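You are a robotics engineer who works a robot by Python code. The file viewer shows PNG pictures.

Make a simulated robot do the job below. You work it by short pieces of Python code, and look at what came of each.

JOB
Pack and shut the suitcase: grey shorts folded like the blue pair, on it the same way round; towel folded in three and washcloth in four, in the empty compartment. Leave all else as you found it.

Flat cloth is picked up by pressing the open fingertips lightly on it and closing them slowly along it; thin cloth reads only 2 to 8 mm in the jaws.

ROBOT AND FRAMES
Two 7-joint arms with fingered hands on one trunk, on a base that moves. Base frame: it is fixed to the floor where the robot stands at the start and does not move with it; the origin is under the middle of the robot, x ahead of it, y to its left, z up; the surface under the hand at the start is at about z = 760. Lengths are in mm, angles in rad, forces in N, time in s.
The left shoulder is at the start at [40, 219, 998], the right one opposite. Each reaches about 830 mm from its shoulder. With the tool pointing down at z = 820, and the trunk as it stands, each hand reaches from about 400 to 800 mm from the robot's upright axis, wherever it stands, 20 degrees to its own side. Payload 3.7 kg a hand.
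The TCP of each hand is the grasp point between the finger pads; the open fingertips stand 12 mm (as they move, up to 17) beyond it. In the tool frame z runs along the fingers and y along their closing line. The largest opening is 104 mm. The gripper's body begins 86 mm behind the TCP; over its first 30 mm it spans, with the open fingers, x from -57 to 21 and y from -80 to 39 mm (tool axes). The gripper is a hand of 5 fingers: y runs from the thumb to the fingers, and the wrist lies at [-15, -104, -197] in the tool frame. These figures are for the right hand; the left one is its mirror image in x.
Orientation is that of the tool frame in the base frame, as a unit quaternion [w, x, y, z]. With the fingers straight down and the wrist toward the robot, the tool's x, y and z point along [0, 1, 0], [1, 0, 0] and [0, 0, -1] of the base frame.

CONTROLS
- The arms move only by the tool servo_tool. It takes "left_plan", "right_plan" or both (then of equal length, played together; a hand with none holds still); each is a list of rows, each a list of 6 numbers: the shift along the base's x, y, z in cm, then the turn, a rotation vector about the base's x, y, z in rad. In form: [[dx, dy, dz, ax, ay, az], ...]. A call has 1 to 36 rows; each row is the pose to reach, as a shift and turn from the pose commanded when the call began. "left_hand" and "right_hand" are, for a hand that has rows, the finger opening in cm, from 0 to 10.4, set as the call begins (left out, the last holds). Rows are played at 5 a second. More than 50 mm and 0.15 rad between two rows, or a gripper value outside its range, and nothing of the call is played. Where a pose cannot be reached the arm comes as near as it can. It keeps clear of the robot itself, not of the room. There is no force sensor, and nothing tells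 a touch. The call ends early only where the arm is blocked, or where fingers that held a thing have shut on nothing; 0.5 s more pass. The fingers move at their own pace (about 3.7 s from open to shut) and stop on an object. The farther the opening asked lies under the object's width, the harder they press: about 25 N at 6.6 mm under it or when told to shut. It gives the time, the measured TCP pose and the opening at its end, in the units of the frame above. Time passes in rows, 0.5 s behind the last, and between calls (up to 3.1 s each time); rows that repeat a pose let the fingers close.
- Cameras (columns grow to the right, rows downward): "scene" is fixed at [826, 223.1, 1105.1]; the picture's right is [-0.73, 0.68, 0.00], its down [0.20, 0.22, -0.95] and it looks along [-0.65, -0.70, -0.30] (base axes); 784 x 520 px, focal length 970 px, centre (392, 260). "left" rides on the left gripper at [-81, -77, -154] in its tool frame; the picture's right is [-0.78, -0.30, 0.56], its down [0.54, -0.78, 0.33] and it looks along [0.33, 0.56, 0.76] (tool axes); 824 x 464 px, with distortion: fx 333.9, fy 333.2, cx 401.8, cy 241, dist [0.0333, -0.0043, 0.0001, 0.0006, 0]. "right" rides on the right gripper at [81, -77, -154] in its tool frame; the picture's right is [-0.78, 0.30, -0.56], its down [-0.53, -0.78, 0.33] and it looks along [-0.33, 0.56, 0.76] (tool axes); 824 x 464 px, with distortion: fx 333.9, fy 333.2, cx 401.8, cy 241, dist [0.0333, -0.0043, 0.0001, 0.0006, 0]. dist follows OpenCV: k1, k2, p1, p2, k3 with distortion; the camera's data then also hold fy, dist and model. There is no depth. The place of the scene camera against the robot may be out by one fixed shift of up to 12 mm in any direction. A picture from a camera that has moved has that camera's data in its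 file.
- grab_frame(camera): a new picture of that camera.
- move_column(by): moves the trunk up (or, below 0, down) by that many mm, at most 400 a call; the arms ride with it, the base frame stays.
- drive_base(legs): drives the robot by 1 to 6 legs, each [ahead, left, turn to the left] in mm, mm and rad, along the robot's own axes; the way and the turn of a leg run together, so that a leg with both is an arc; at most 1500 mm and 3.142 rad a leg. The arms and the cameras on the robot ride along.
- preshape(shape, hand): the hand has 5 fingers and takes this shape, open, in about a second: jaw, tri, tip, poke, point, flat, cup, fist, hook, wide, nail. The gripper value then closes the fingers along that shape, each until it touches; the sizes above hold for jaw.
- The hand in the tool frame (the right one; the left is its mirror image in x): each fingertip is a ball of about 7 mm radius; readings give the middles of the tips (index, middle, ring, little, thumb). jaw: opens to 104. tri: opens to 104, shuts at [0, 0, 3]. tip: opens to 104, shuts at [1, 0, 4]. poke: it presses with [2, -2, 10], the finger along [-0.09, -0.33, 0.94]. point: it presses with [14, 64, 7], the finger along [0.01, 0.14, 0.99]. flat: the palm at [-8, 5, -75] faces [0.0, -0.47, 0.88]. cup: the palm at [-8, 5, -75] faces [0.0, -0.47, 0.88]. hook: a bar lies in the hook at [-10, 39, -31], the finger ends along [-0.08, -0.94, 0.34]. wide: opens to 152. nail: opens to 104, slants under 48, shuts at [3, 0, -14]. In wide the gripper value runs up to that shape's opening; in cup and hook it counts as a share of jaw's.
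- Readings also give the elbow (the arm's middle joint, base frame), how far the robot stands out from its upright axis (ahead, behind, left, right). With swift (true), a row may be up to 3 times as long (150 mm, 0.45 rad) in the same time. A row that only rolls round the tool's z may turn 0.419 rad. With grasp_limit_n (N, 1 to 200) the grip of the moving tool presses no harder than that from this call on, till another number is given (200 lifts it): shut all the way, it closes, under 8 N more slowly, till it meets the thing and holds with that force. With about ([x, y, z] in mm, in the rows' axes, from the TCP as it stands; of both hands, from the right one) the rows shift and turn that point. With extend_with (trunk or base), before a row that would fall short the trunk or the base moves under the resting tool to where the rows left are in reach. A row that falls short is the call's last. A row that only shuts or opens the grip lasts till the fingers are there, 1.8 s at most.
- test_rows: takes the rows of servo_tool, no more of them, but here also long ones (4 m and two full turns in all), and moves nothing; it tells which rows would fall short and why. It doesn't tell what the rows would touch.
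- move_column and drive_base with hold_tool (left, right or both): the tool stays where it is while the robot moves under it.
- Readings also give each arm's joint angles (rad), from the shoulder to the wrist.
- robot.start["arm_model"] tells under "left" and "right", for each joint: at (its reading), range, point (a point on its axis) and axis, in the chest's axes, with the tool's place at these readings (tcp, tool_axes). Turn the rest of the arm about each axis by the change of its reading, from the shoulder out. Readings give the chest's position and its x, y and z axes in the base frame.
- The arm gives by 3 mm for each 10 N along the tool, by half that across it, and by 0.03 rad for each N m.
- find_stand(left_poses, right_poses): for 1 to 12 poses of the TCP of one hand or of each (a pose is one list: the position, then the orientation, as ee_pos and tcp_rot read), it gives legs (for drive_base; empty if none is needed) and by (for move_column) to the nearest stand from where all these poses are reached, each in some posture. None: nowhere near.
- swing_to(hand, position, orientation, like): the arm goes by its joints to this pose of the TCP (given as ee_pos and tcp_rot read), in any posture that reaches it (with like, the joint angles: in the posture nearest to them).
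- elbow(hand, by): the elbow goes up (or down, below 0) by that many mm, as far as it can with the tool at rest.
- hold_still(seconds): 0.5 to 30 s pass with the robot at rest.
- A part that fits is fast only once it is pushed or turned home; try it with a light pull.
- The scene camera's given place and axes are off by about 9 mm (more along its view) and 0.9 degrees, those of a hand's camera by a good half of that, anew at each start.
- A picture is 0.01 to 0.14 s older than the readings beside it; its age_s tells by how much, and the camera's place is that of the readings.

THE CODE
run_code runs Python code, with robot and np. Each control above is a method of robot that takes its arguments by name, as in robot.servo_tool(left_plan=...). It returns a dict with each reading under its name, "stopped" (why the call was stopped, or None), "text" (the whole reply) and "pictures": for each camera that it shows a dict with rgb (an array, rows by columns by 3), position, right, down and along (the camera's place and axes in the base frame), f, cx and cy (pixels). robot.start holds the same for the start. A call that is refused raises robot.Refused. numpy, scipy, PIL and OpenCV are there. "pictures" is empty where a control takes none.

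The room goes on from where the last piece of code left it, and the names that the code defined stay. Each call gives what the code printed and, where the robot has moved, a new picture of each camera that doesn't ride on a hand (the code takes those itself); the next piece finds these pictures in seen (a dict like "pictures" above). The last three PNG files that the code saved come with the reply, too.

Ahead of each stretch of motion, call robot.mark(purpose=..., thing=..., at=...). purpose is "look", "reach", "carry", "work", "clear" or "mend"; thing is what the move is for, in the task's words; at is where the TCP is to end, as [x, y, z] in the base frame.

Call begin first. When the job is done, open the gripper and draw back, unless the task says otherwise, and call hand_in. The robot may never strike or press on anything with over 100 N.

Request:
begin()

```text
The code runs in /workdir/runs/start0.
t: 0.0
left_ee_pos: [487.5, -19.9, 938.2]
left_tcp_rot: [0.0, 0.703, 0.711, -0.002]
left_width: 103.8
left_shape: jaw
left_fingertips: [[-6.3, 58.3, 3.0], [10.5, 59.0, 4.3], [28.0, 60.0, -0.7], [43.3, 56.5, -19.4], [0.3, -58.8, 2.6]]
left_joint angles: [1.787, 0.253, -1.372, 1.707, 1.171, -1.705, 1.396]
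left_elbow: [344.1, 280.0, 1069.2]
right_ee_pos: [399.1, -464.2, 894.5]
right_tcp_rot: [0.003, 0.707, 0.707, 0.004]
right_width: 103.8
right_shape: jaw
right_fingertips: [[6.2, 58.6, 2.6], [-10.4, 58.5, 4.1], [-28.3, 58.7, 0.3], [-42.9, 56.8, -18.0], [0.2, -58.9, 1.4]]
right_joint angles: [0.613, 1.89, -0.506, 1.96, 1.695, -0.951, 0.272]
right_elbow: [2.0, -523.0, 1081.9]
trunk travel left (down, up): [-235.0, 237.0]
robot x, y, heading: [-0.5, 1.0, 0.006]
stands out: [560.0, 420.0, 340.0, 590.0]
chest position: [0.7, -2.2, 997.4]
chest axes: [[1.0, 0.0, -0.0007], [0.0, 1.0, 0.0021], [0.0007, -0.0021, 1.0]]
at 0 s; pictures: scene
```

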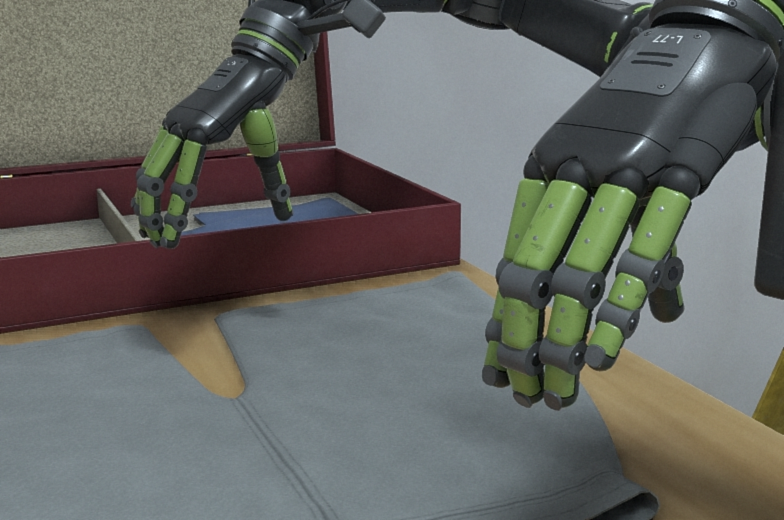

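```python
from PIL import Image
import json
print(robot.start.keys())
def save(p,name,scale=1):
    im=Image.fromarray(p['rgb'])
    if scale!=1: im=im.resize((int(im.width*scale),int(im.height*scale)),Image.LANCZOS)
    im.save(name)
pics={}
for c in ['left','right','scene']:
    r=robot.grab_frame(camera=c)
    p=r['pictures'][c]
    pics[c]=p
    print(c,{k:v for k,v in p.items() if k!='rgb'})
    save(p,c+'0.png',2 if c!='scene' else 2)
print(robot.start['arm_model'])
print(r['text'])
```

```text
dict_keys(['stopped', 'text', 't', 'left_ee_pos', 'left_tcp_rot', 'left_width', 'left_shape', 'left_fingertips', 'left_joint angles', 'left_elbow', 'right_ee_pos', 'right_tcp_rot', 'right_width', 'right_shape', 'right_fingertips', 'right_joint angles', 'right_elbow', 'trunk travel left (down, up)', 'robot x, y, heading', 'stands out', 'chest position', 'chest axes', 'pictures', 'arm_model'])
left {'position': array([ 412.1, -101.9, 1093.1]), 'right': array([-0.2915, -0.779 , -0.5551]), 'down': array([-0.7826,  0.528 , -0.3299]), 'along': array([ 0.5501,  0.3383, -0.7635]), 'f': 333.9, 'cx': 401.8, 'cy': 241.0, 'fy': 333.2, 'dist': array([ 0.0333, -0.0043,  0.0001,  0.0006,  0.    ]), 'model': 'radial', 'age_s': 0.049}
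right {'position': array([ 320.5, -383.2, 1048.5]), 'right': array([ 0.2901, -0.7783,  0.5568]), 'down': array([-0.7742, -0.5329, -0.3417]), 'along': array([ 0.5626, -0.3319, -0.7571]), 'f': 333.9, 'cx': 401.8, 'cy': 241.0, 'fy': 333.2, 'dist': array([ 0.0333, -0.0043,  0.0001,  0.0006,  0.    ]), 'model': 'radial', 'age_s': 0.027}
scene {'position': array([ 826. ,  223.1, 1105.1]), 'right': array([-0.7339,  0.6793,  0.    ]), 'down': array([ 0.2027,  0.219 , -0.9544]), 'along': array([-0.6483, -0.7004, -0.2984]), 'f': 970.3, 'cx': 392.0, 'cy': 260.0, 'age_s': 0.039}
{'left': {'at': [1.78809, 0.25325, -1.37253, 1.70676, 1.17164, -1.70536, 1.39557], 'range': [[-1.15192, 2.96706], [-0.40143, 2.56563], [-2.56563, 2.56563], [0.03491, 2.51327], [-2.86234, 2.86234], [-2.00713, 2.00713], [-3.00197, 3.00197]], 'point': [[39.3, 152.7, 0.3], [39.3, 221.2, 0.2], [129.3, 245.1, 20.0], [343.1, 281.9, 71.3], [368.7, 193.0, 96.5], [382.1, -0.9, 139.6], [415.1, -0.8, 95.6]], 'axis': [[0.0, -1.0, 0.0021], [-0.2162, 0.002, 0.9763], [-0.9452, -0.251, -0.2088], [0.2602, -0.1926, -0.9462], [-0.0674, 0.9739, -0.2168], [-0.7864, -0.1856, -0.5892], [-0.5994, -0.0011, 0.8004]], 'slides': [False, False, False, False, False, False, False], 'tcp': [486.1, -16.0, -57.8], 'tool_axes': [[-0.0099, 0.9999, -0.006], [0.9999, 0.0099, -0.003], [-0.0029, -0.006, -1.0]]}, 'right': {'at': [0.61191, 1.88984, -0.50702, 1.96053, 1.69524, -0.95173, 0.27279], 'range': [[-1.15192, 2.96706], [-0.40143, 2.56563], [-2.56563, 2.56563], [0.03491, 2.51327], [-2.86234, 2.86234], [-2.00713, 2.00713], [-3.00197, 3.00197]], 'point': [[39.3, -148.5, 0.9], [39.3, -217.1, 1.1], [22.2, -307.4, 25.7], [1.7, -521.1, 85.6], [97.2, -519.2, 93.0], [291.4, -475.4, 96.7], [325.0, -475.5, 53.1]], 'axis': [[0.0, -1.0, 0.0021], [-0.8182,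 -0.0012, -0.575], [-0.1803, -0.949, 0.2586], [-0.0801, 0.2762, 0.9578], [0.9753, 0.2199, 0.0181], [0.214, -0.9626, 0.1659], [0.6099, -0.001, -0.7925]], 'slides': [False, False, False, False, False, False, False], 'tcp': [397.9, -460.7, -99.5], 'tool_axes': [[-0.0005, 1.0, -0.0017], [0.9999, 0.0005, 0.0102], [0.0102, -0.0017, -0.9999]]}}
taken
at 0 s; pictures: left0.png, right0.png, scene0.png
```

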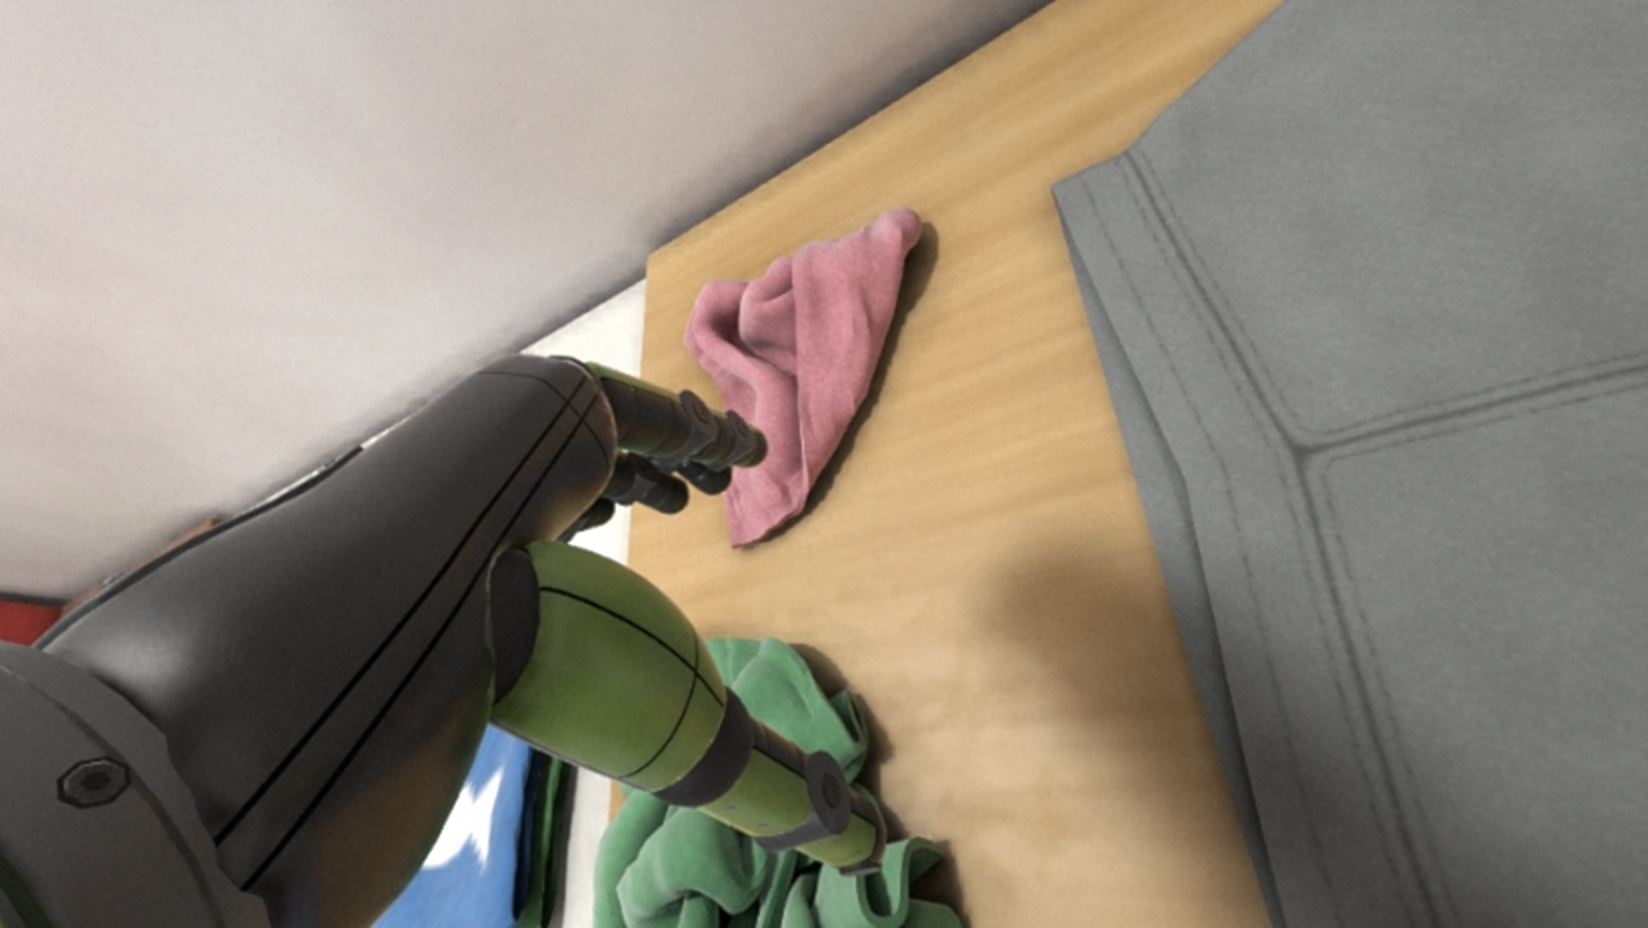

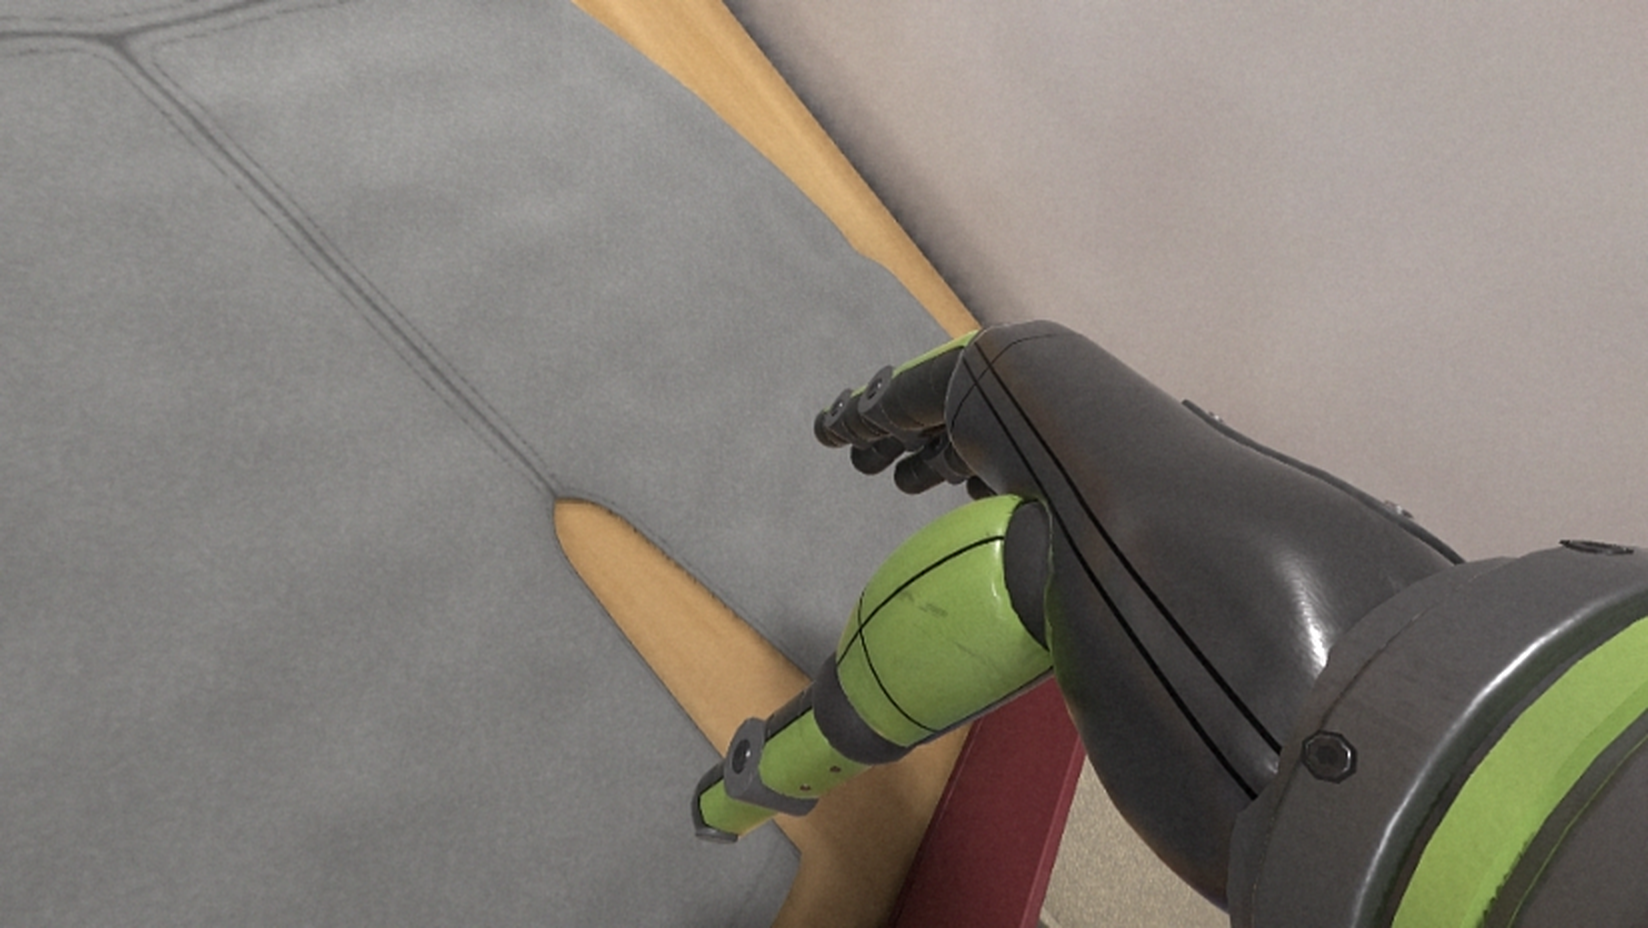

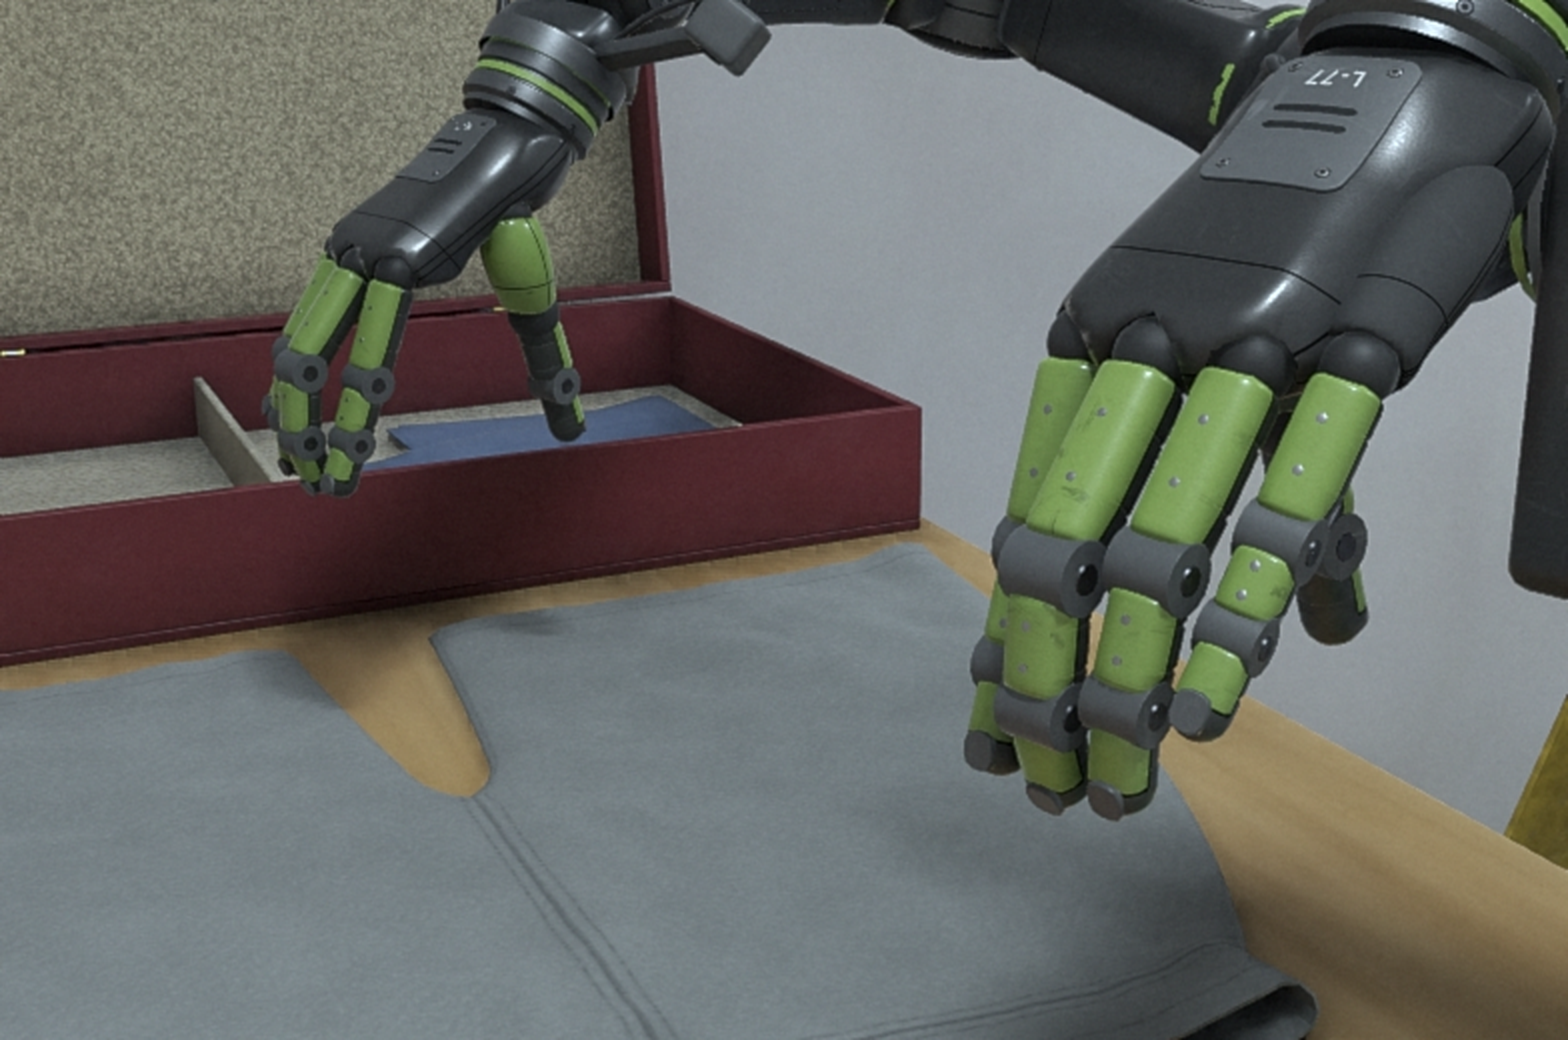

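```python
import cv2
from scipy.spatial.transform import Rotation as Rot
def proj(p,P):
    P=np.asarray(P,float)
    d=P-np.asarray(p['position'])
    x=d@np.asarray(p['right']); y=d@np.asarray(p['down']); z=d@np.asarray(p['along'])
    zz=np.where(z>1,z,np.nan)
    x=x/zz;y=y/zz
    if 'dist' in p:
        k1,k2,p1,p2,k3=p['dist']
        r2=x*x+y*y
        r2=np.where(r2<3.2,r2,np.nan)
        rad=1+k1*r2+k2*r2**2+k3*r2**3
        x,y=x*rad+2*p1*x*y+p2*(r2+2*x*x), y*rad+p1*(r2+2*y*y)+2*p2*x*y
    return np.stack([p['f']*x+p['cx'],p.get('fy',p['f'])*y+p['cy']],-1)
def ray(p,u,v):
    K=np.array([[p['f'],0,p['cx']],[0,p.get('fy',p['f']),p['cy']],[0,0,1]])
    if 'dist' in p:
        x,y=cv2.undistortPointsIter(np.array([[[u,v]]],float),K,np.array(p['dist']),None,None,(3,50,1e-9))[0,0]
    else:
        x,y=(u-p['cx'])/p['f'],(v-p['cy'])/p['f']
    d=x*np.asarray(p['right'])+y*np.asarray(p['down'])+np.asarray(p['along'])
    return d/np.linalg.norm(d)
def bp(p,u,v,z=760,s=1):
    d=ray(p,u/s,v/s);o=np.asarray(p['position'])
    return o+d*(z-o[2])/d[2]
def tri(obs):
    A=np.zeros((3,3));b=np.zeros(3)
    for p,u,v in obs:
        d=ray(p,u,v);M=np.eye(3)-np.outer(d,d);A+=M;b+=M@np.asarray(p['position'])
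    X=np.linalg.solve(A,b)
    return X,[np.round(proj(p,X)-[u,v],1) for p,u,v in obs]
def ortho(p,z=760,xr=(100,1000),yr=(-1100,600),res=1.0,grid=50):
    # image: up = +x, left = +y
    xs=np.arange(xr[1],xr[0],-res);ys=np.arange(yr[1],yr[0],-res)
    X,Y=np.meshgrid(xs,ys,indexing='ij')
    uv=proj(p,np.stack([X,Y,np.full_like(X,z)],-1))
    uv=np.nan_to_num(uv,nan=-100).astype(np.float32)
    im=cv2.remap(p['rgb'],uv[...,0],uv[...,1],cv2.INTER_CUBIC)
    if grid: im=gridon(im,xr,yr,res,grid)
    return im
def gridon(im,xr,yr,res,grid):
    im=im.copy();ov=im.copy()
    for x in range(int(np.ceil(xr[0]/grid))*grid,int(xr[1])+1,grid):
        r=int(round((xr[1]-x)/res));cv2.line(ov,(0,r),(im.shape[1],r),(255,255,0) if x%100==0 else (0,255,255),1)
    for y in range(int(np.ceil(yr[0]/grid))*grid,int(yr[1])+1,grid):
        c=int(round((yr[1]-y)/res));cv2.line(ov,(c,0),(c,im.shape[0]),(255,255,0) if y%100==0 else (0,255,255),1)
    im=cv2.addWeighted(im,0.75,ov,0.25,0)
    for x in range(int(np.ceil(xr[0]/grid))*grid,int(xr[1])+1,grid):
        r=int(round((xr[1]-x)/res));cv2.putText(im,str(x),(2,r-2),0,0.45,(255,255,0),1,cv2.LINE_AA)
    for y in range(int(np.ceil(yr[0]/grid))*grid,int(yr[1])+1,grid):
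        c=int(round((yr[1]-y)/res));cv2.putText(im,str(y),(c+2,12),0,0.4,(255,255,0),1,cv2.LINE_AA)
    return im
for c in pics:
    Image.fromarray(ortho(pics[c],xr=(0,1000),yr=(-1100,700))).save('o_'+c+'.png')
```

```text
at 0 s; pictures: o_left.png, o_right.png, o_scene.png
```

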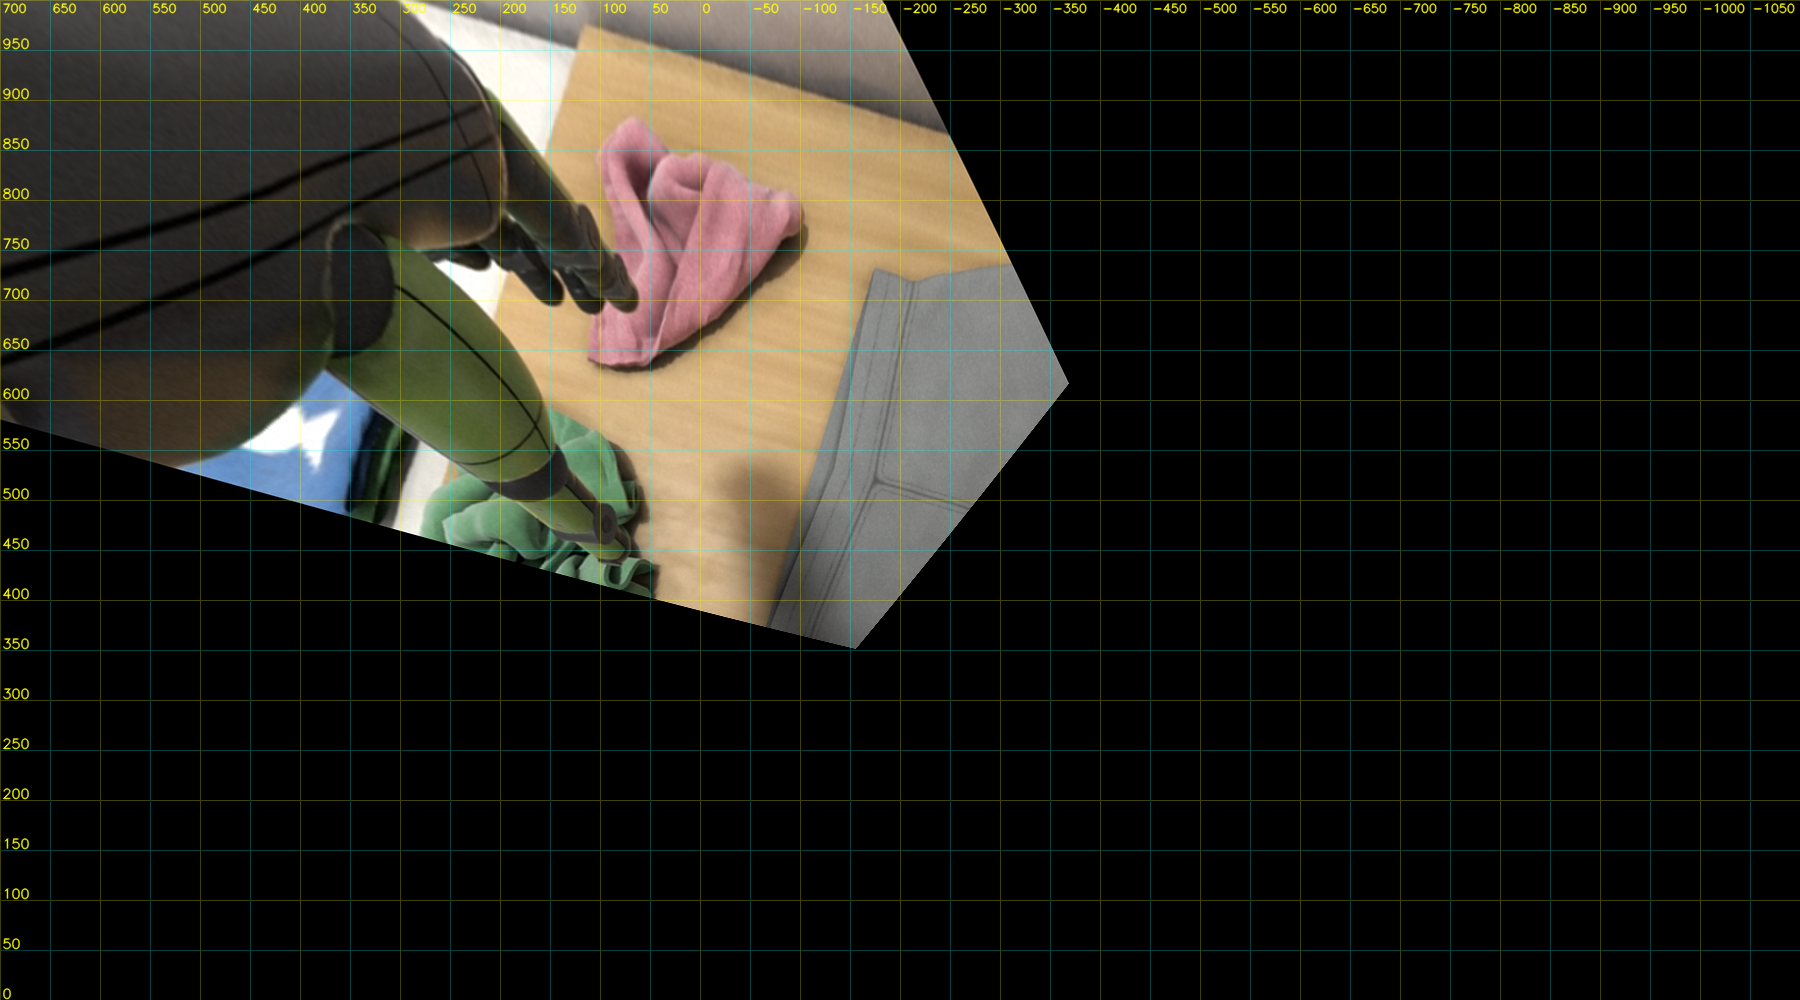

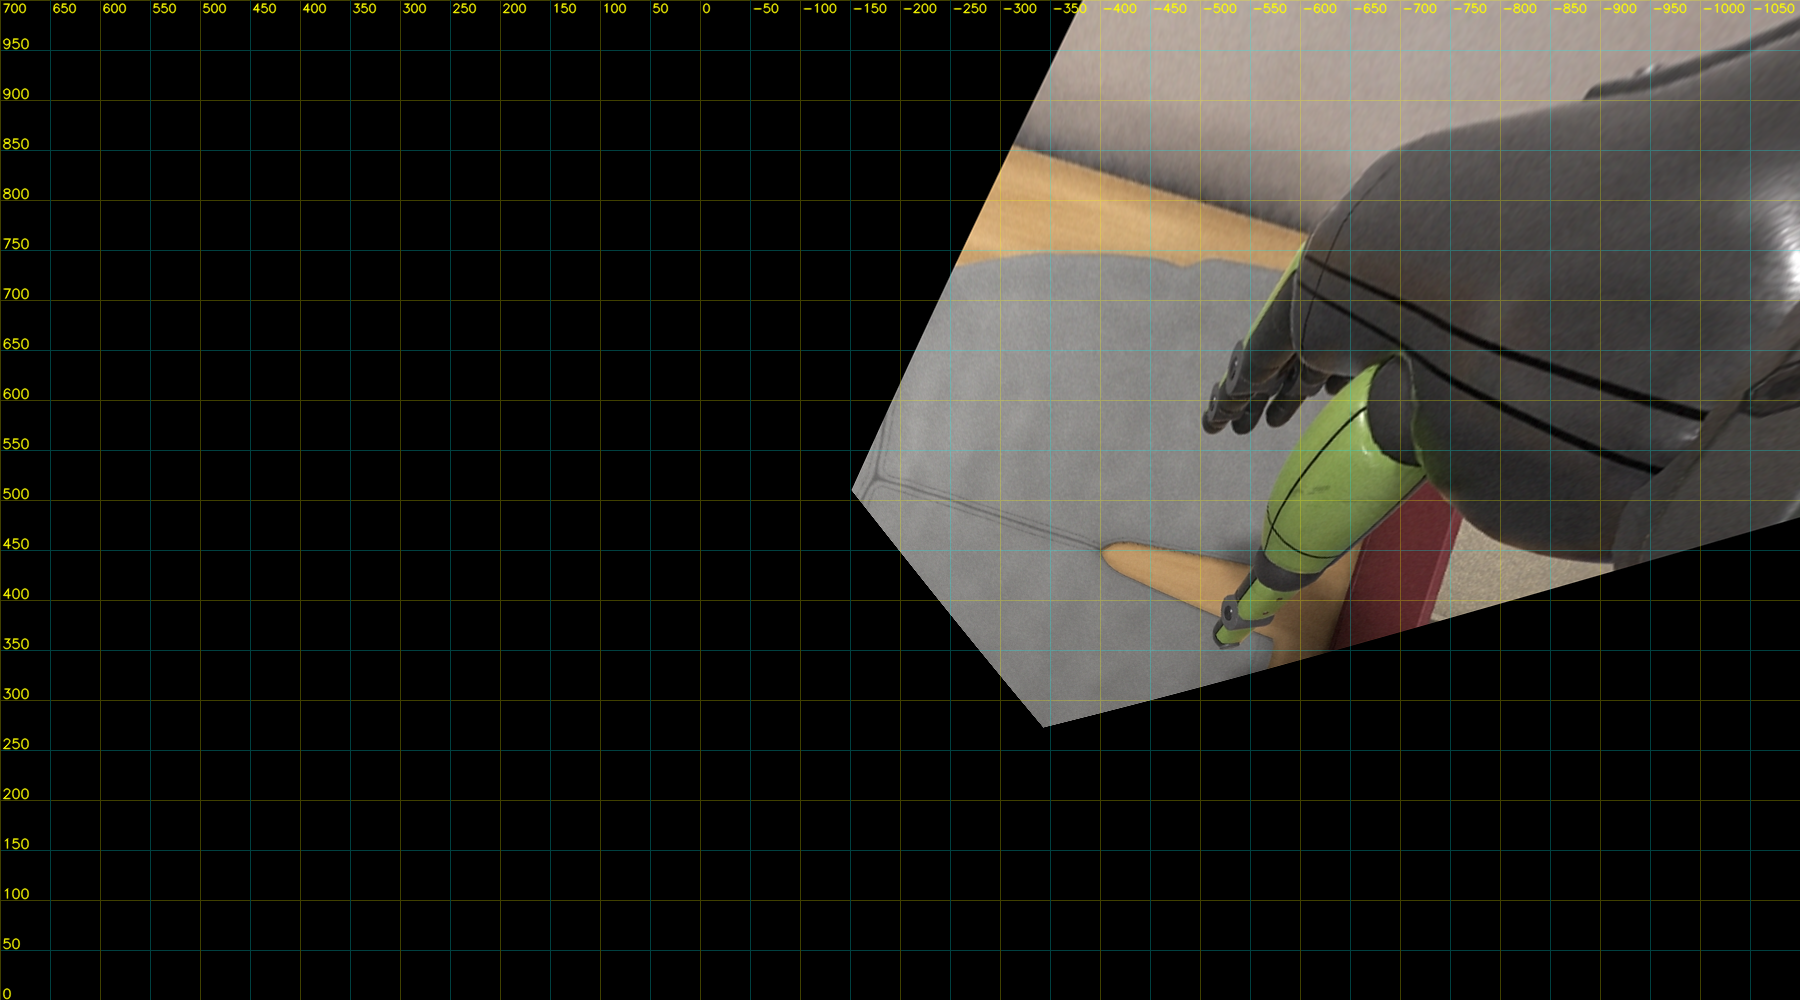

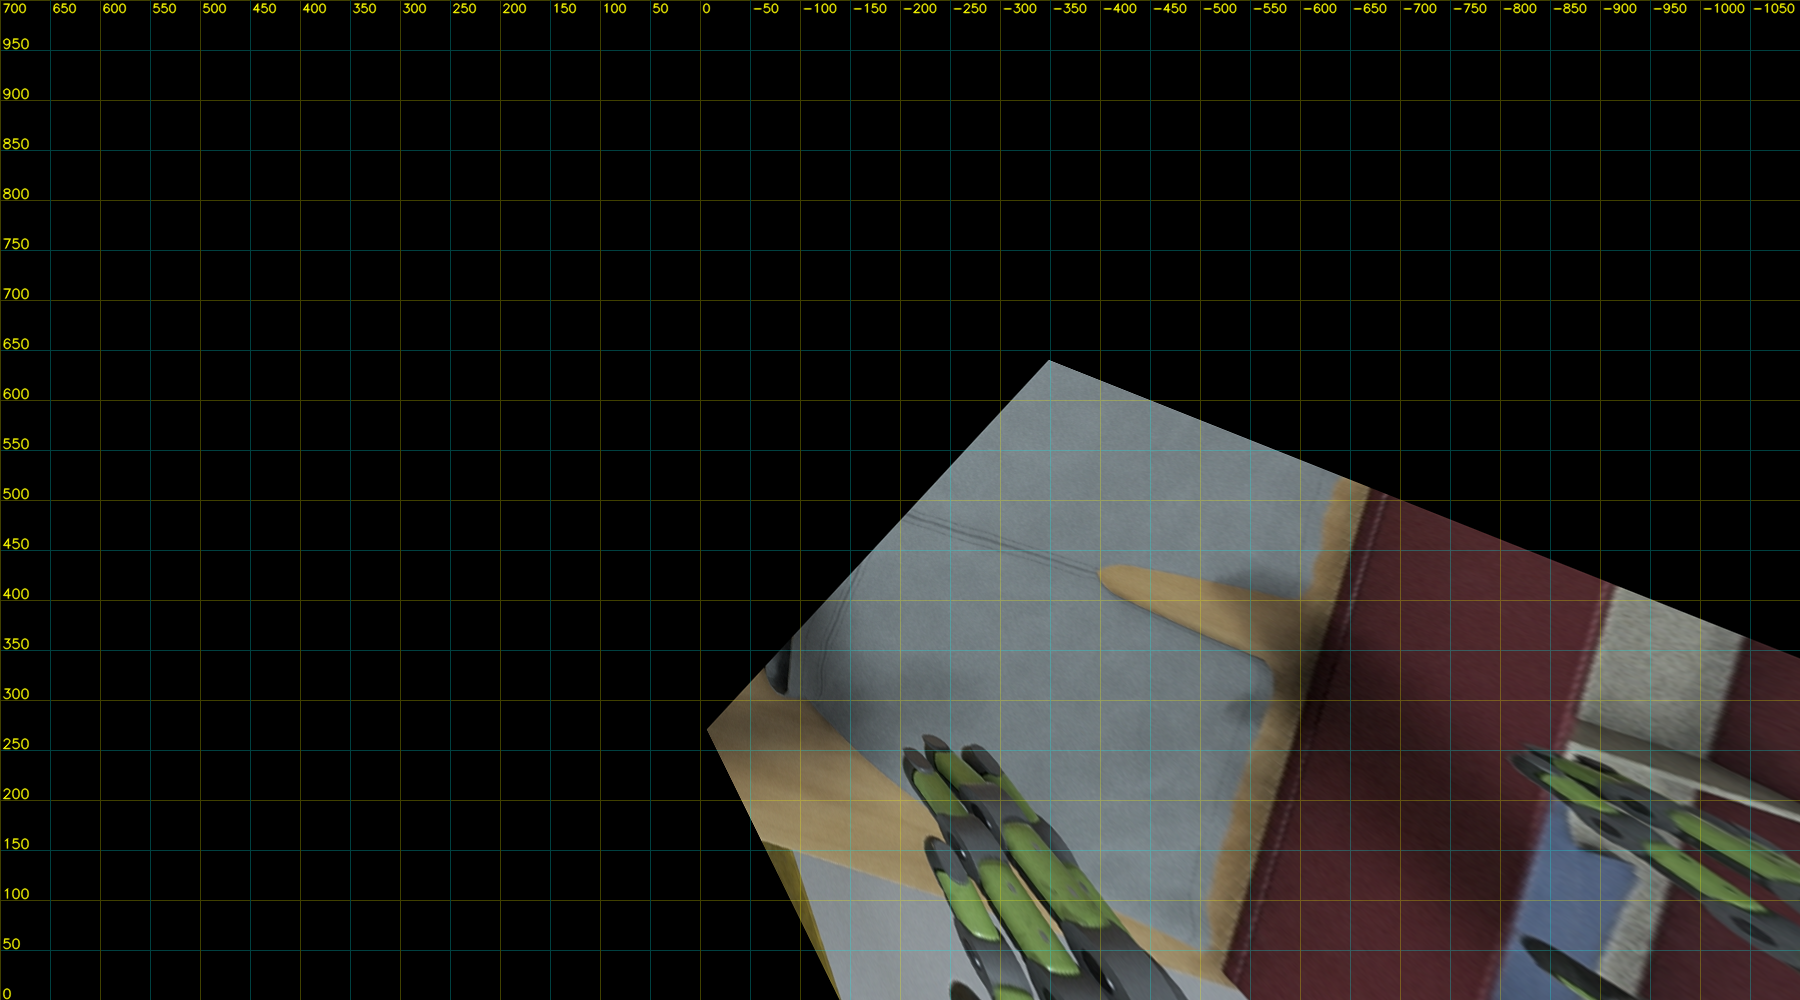

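```python
TH=np.radians(-16.1)
U=np.array([np.cos(TH),np.sin(TH),0]);V=np.array([-np.sin(TH),np.cos(TH),0]);Z=np.array([0,0,1.])
RT=np.stack([U,V,Z],1)
def T(P): return np.asarray(P,float)@RT
def B(P): return np.asarray(P,float)@RT.T
np.set_printoptions(precision=1,suppress=True,linewidth=160)
S=pics['scene']
c=bp(S,920,527,760,2);print('corner bottom',T(c))
for z in (850,860,870,880):
    print(z,'top',T(bp(S,920,405,z,2)),'hinge corner',T(bp(S,672,297,z,2)),'hinge far',T(bp(S,0,345,z,2)),'front far',T(bp(S,0,518,z,2)))
print('front bottom far',T(bp(S,0,668,760,2)))
print('table near',T(bp(S,1568,868,760,2)),T(bp(S,930,522,760,2)))
L=pics['left'];R=pics['right']
print('far edge',T(bp(L,650,255,760,2)),T(bp(L,1055,2,760,2)),T(bp(R,722,2,760,2)),T(bp(R,980,325,760,2)))
print('left edge',T(bp(L,630,560,760,2)),T(bp(L,612,815,760,2)))
print('crotch',T(bp(R,557,497,760,2)),T(bp(S,470,797,760,2)), tri([(R,557/2,497/2),(S,470/2,797/2)]))
print('waist T',tri([(R,118/2,40/2),(L,1302/2,450/2)]))
print('scene cam',T(S['position']))
print('hands',T(robot.start['left_ee_pos']),T(robot.start['right_ee_pos']))
im=Image.fromarray(S['rgb']).crop((80,130,480,260)).resize((1600,520),Image.BICUBIC);im.save('z.png')
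```

```text
corner bottom [ 170.6 -494.4  760. ]
850 top [ 205.2 -439.5  850. ] hinge corner [ 201.2 -785.6  850. ] hinge far [ 635.9 -827.9  850. ] front far [ 673.6 -443.8  850. ]
860 top [ 225.8 -404.9  860. ] hinge corner [ 222.  -737.5  860. ] hinge far [ 639.7 -778.1  860. ] front far [ 675.9 -409.1  860. ]
870 top [ 246.5 -370.3  870. ] hinge corner [ 242.8 -689.3  870. ] hinge far [ 643.4 -728.3  870. ] front far [ 678.1 -374.3  870. ]
880 top [ 267.1 -335.7  880. ] hinge corner [ 263.6 -641.1  880. ] hinge far [ 647.2 -678.4  880. ] front far [ 680.4 -339.5  880. ]
front bottom far [ 678.3 -499.2  760. ]
table near [169.1 -14.8 760. ] [ 160.3 -500.2  760. ]
far edge [902.8 377.7 760. ] [898.    1.3 760. ] [907.8 -64.7 760. ] [ 904.9 -370.6  760. ]
left edge [599.6 384.2 760. ] [427.9 387.6 760. ]
crotch [ 544.3 -259.5  760. ] [ 521.4 -261.1  760. ] (array([ 439.8, -393.8,  767.5]), [array([-11.2,   3.5]), array([-11. ,  -3.7])])
waist T (array([ 521.6, -177. ,  760.7]), [array([-2.9,  1. ]), array([-0.6, -2.4])])
scene cam [ 731.7  443.4 1105.1]
hands [473.9 116.1 938.2] [ 512.2 -335.3  894.5]
at 0 s; pictures: z.png
```

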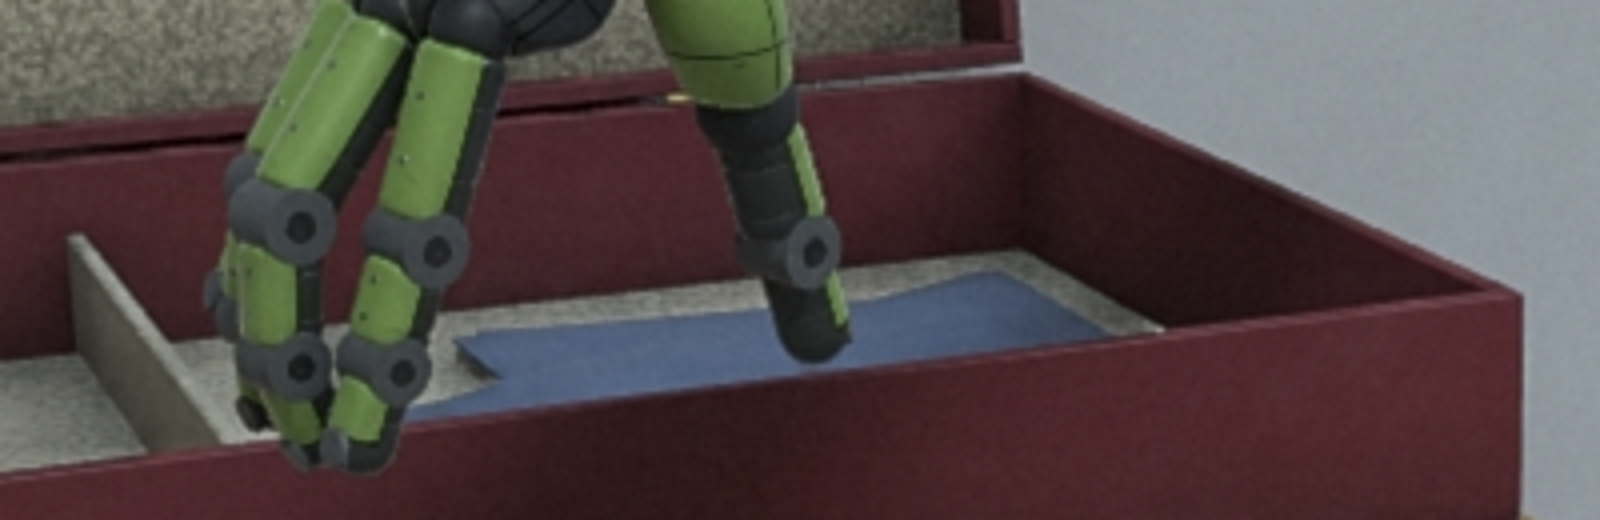

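```python
R0=np.array([[0,1,0],[1,0,0],[0,0,-1.]]).T
def q2R(q): return Rot.from_quat([q[1],q[2],q[3],q[0]]).as_matrix()
def R2q(R):
    q=Rot.from_matrix(R).as_quat();return [q[3],q[0],q[1],q[2]]
def ori(yaw=0,pitch=0,roll=0):
    """tool orientation in the base frame. yaw: heading of tool y in the table frame (deg, + left); pitch: + fingers lean forward (along tool y); roll about heading"""
    return RT@Rot.from_euler('z',yaw,degrees=True).as_matrix()@Rot.from_euler('x',roll,degrees=True).as_matrix()@Rot.from_euler('y',-pitch,degrees=True).as_matrix()@R0
cmd={h:[np.array(robot.start[h+'_ee_pos'],float),q2R(robot.start[h+'_tcp_rot'])] for h in ('left','right')}
last=robot.start
def sync(h=None):
    for k in ([h] if h else ['left','right']):
        cmd[k]=[np.array(last[k+'_ee_pos'],float),q2R(last[k+'_tcp_rot'])]
def rows_of(h,poses):
    p0,Rr=cmd[h]
    return [list(map(float,list((p-p0)/10)+list(Rot.from_matrix(Rm@Rr.T).as_rotvec()))) for p,Rm in poses]
def interp(a,b,t):
    rv=Rot.from_matrix(b[1]@a[1].T).as_rotvec()
    return (a[0]+(b[0]-a[0])*t, Rot.from_rotvec(rv*t).as_matrix()@a[1])
def seglen(a,b,step,astep):
    return max(np.linalg.norm(b[0]-a[0])/step, np.linalg.norm(Rot.from_matrix(b[1]@a[1].T).as_rotvec())/astep)
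def path(h,wps,step=40,astep=0.13,n=None):
    """wps: list of (table pos, R). returns base poses evenly spaced along the polyline"""
    pts=[tuple(cmd[h])]+[(B(p),Rm) for p,Rm in wps]
    ls=np.array([max(seglen(a,b,step,astep),1e-6) for a,b in zip(pts,pts[1:])])
    cs=np.r_[0,np.cumsum(ls)]
    N=n or max(1,int(np.ceil(cs[-1]-1e-6)))
    out=[]
    for s in np.linspace(0,cs[-1],N+1)[1:]:
        i=min(np.searchsorted(cs,s,side='right')-1,len(ls)-1)
        out.append(interp(pts[i],pts[i+1],min(1,(s-cs[i])/ls[i])))
    return out
def plan(left=None,right=None,step=40,astep=0.13,n=None):
    d={h:w for h,w in (('left',left),('right',right)) if w is not None}
    N=n or max(len(path(h,w,step,astep)) for h,w in d.items())
    return {h:path(h,w,step,astep,N) for h,w in d.items()}
def test(pl):
    r=robot.test_rows(**{h+'_plan':rows_of(h,ps) for h,ps in pl.items()})
    print(r['text']);return r
def status():
    for h in ('left','right'):
        p=np.array(last[h+'_ee_pos']);Rm=q2R(last[h+'_tcp_rot'])
        print(h,'T',T(p),'err',T(p-cmd[h][0]),'ang %.3f'%np.linalg.norm(Rot.from_matrix(Rm@cmd[h][1].T).as_rotvec()),'w',last[h+'_width'],'q',[round(x,2) for x in last[h+'_joint angles']],'elb',T(last[h+'_elbow']))
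    print('t',last['t'],'stopped',last['stopped'],'base',last['robot x, y, heading'],'chest',last['chest position'])
def play(pl,lh=None,rh=None,quiet=False,**kw):
    global last
    N=len(next(iter(pl.values())))
    for i in range(0,N,36):
        a={h+'_plan':rows_of(h,ps[i:i+36]) for h,ps in pl.items()}
        if i==0:
            if lh is not None:a['left_hand']=lh/10
            if rh is not None:a['right_hand']=rh/10
        last=robot.servo_tool(**a,**kw)
        for h,ps in pl.items(): cmd[h]=list(ps[i:i+36][-1])
        if last['stopped']:
            print('STOPPED',last['text']);break
    if not quiet: status()
    return last
def campose(h,pT,Rm):
    p0=pics[h];R_=q2R(robot.start[h+'_tcp_rot']);t=np.array(robot.start[h+'_ee_pos'])
    q=dict(p0);q['position']=B(pT)+Rm@R_.T@(p0['position']-t)
    for k in('right','down','along'):q[k]=Rm@R_.T@p0[k]
    return q
def orthoT(p,z=760,ur=(100,950),vr=(-950,500),res=1.0,grid=50):
    xs=np.arange(ur[1],ur[0],-res);ys=np.arange(vr[1],vr[0],-res)
    X,Y=np.meshgrid(xs,ys,indexing='ij')
    uv=proj(p,B(np.stack([X,Y,np.full_like(X,z)],-1)))
    uv=np.nan_to_num(uv,nan=-100).astype(np.float32)
    im=cv2.remap(p['rgb'],uv[...,0],uv[...,1],cv2.INTER_CUBIC)
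    return gridon(im,ur,vr,res,grid) if grid else im
lp=([400,130,1130],ori(25,-8));rp=([400,-620,1110],ori(-25,-8))
a=orthoT(campose('left',*lp),res=1.5,grid=100);b=orthoT(campose('right',*rp),res=1.5,grid=100)
Image.fromarray(np.vstack([a,b])).save('sim.png')
pl=plan(left=[lp],right=[rp]);print(len(pl['left']));test(pl)
```

```text
10
every row is in reach
left fingertips at the last pose, as now bent (base frame): [[477.0, 18.0, 1120.0], [475.0, 35.0, 1119.0], [474.0, 52.0, 1123.0], [471.0, 66.0, 1142.0], [362.0, 6.0, 1137.0]]
right fingertips at the last pose, as now bent (base frame): [[259.0, -739.0, 1101.0], [248.0, -752.0, 1099.0], [238.0, -765.0, 1103.0], [228.0, -777.0, 1122.0], [168.0, -667.0, 1118.0]]
at 0 s; pictures: scene, sim.png
```

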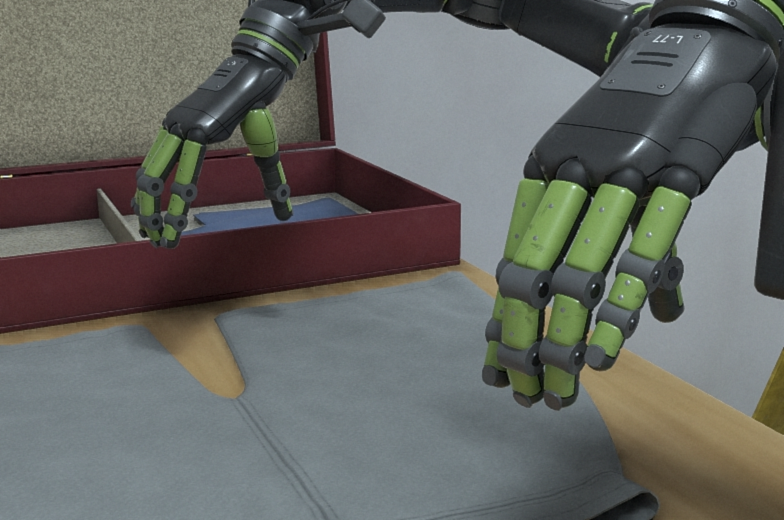

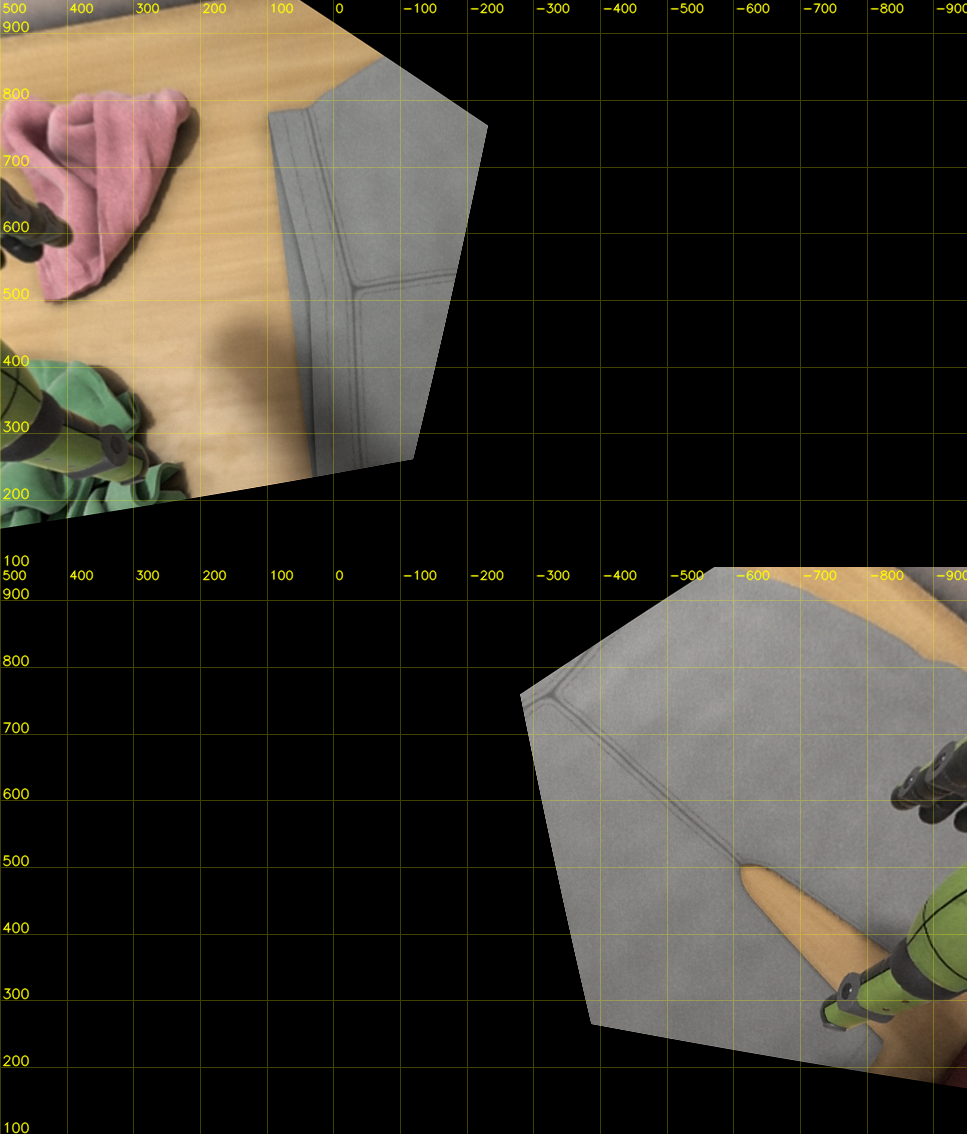

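```python
lp=([380,170,1130],ori(25,-10));rp=([340,-640,1110],ori(-30,-10))
pl=plan(left=[lp],right=[([490,-400,1020],ori(0,-4)),rp]);print(len(pl['left']));test(pl)
robot.mark(purpose='look',thing='blue pair, towel and washcloth',at=B(rp[0]).tolist())
play(pl)
hist=[]
def snap(h,name=None,s=2):
    p=robot.grab_frame(camera=h)['pictures'][h];hist.append((h,p))
    if name: save(p,name,s)
    return p
L1=snap('left','l.png');R1=snap('right','r.png')
a=orthoT(L1);b=orthoT(R1,z=770)
a[:,750:]=b[:,750:]
Image.fromarray(a).save('o.png')
```

```text
11
every row is in reach
left fingertips at the last pose, as now bent (base frame): [[468.0, 62.0, 1118.0], [466.0, 79.0, 1117.0], [466.0, 96.0, 1120.0], [464.0, 111.0, 1140.0], [354.0, 50.0, 1139.0]]
right fingertips at the last pose, as now bent (base frame): [[192.0, -745.0, 1099.0], [181.0, -757.0, 1097.0], [169.0, -770.0, 1101.0], [159.0, -781.0, 1120.0], [108.0, -666.0, 1120.0]]
left T [ 378.3  170.3 1130.3] err [-1.7  0.3  0.3] ang 0.005 w 103.8 q [2.43, 0.37, -1.58, 1.45, 1.89, -1.81, 1.24] elb [ 141.3  368.7 1227.1]
right T [ 339.8 -639.2 1112.1] err [-0.2  0.8  2.1] ang 0.004 w 103.8 q [0.63, 2.24, -0.38, 0.98, 1.88, -1.67, -0.03] elb [  76.2 -469.4 1163.9]
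t 3.5 stopped None base [-0.5, 1.0, 0.006] chest [-0.5, -1.9, 997.1]
at 3 s; pictures: scene, l.png, r.png, o.png
```

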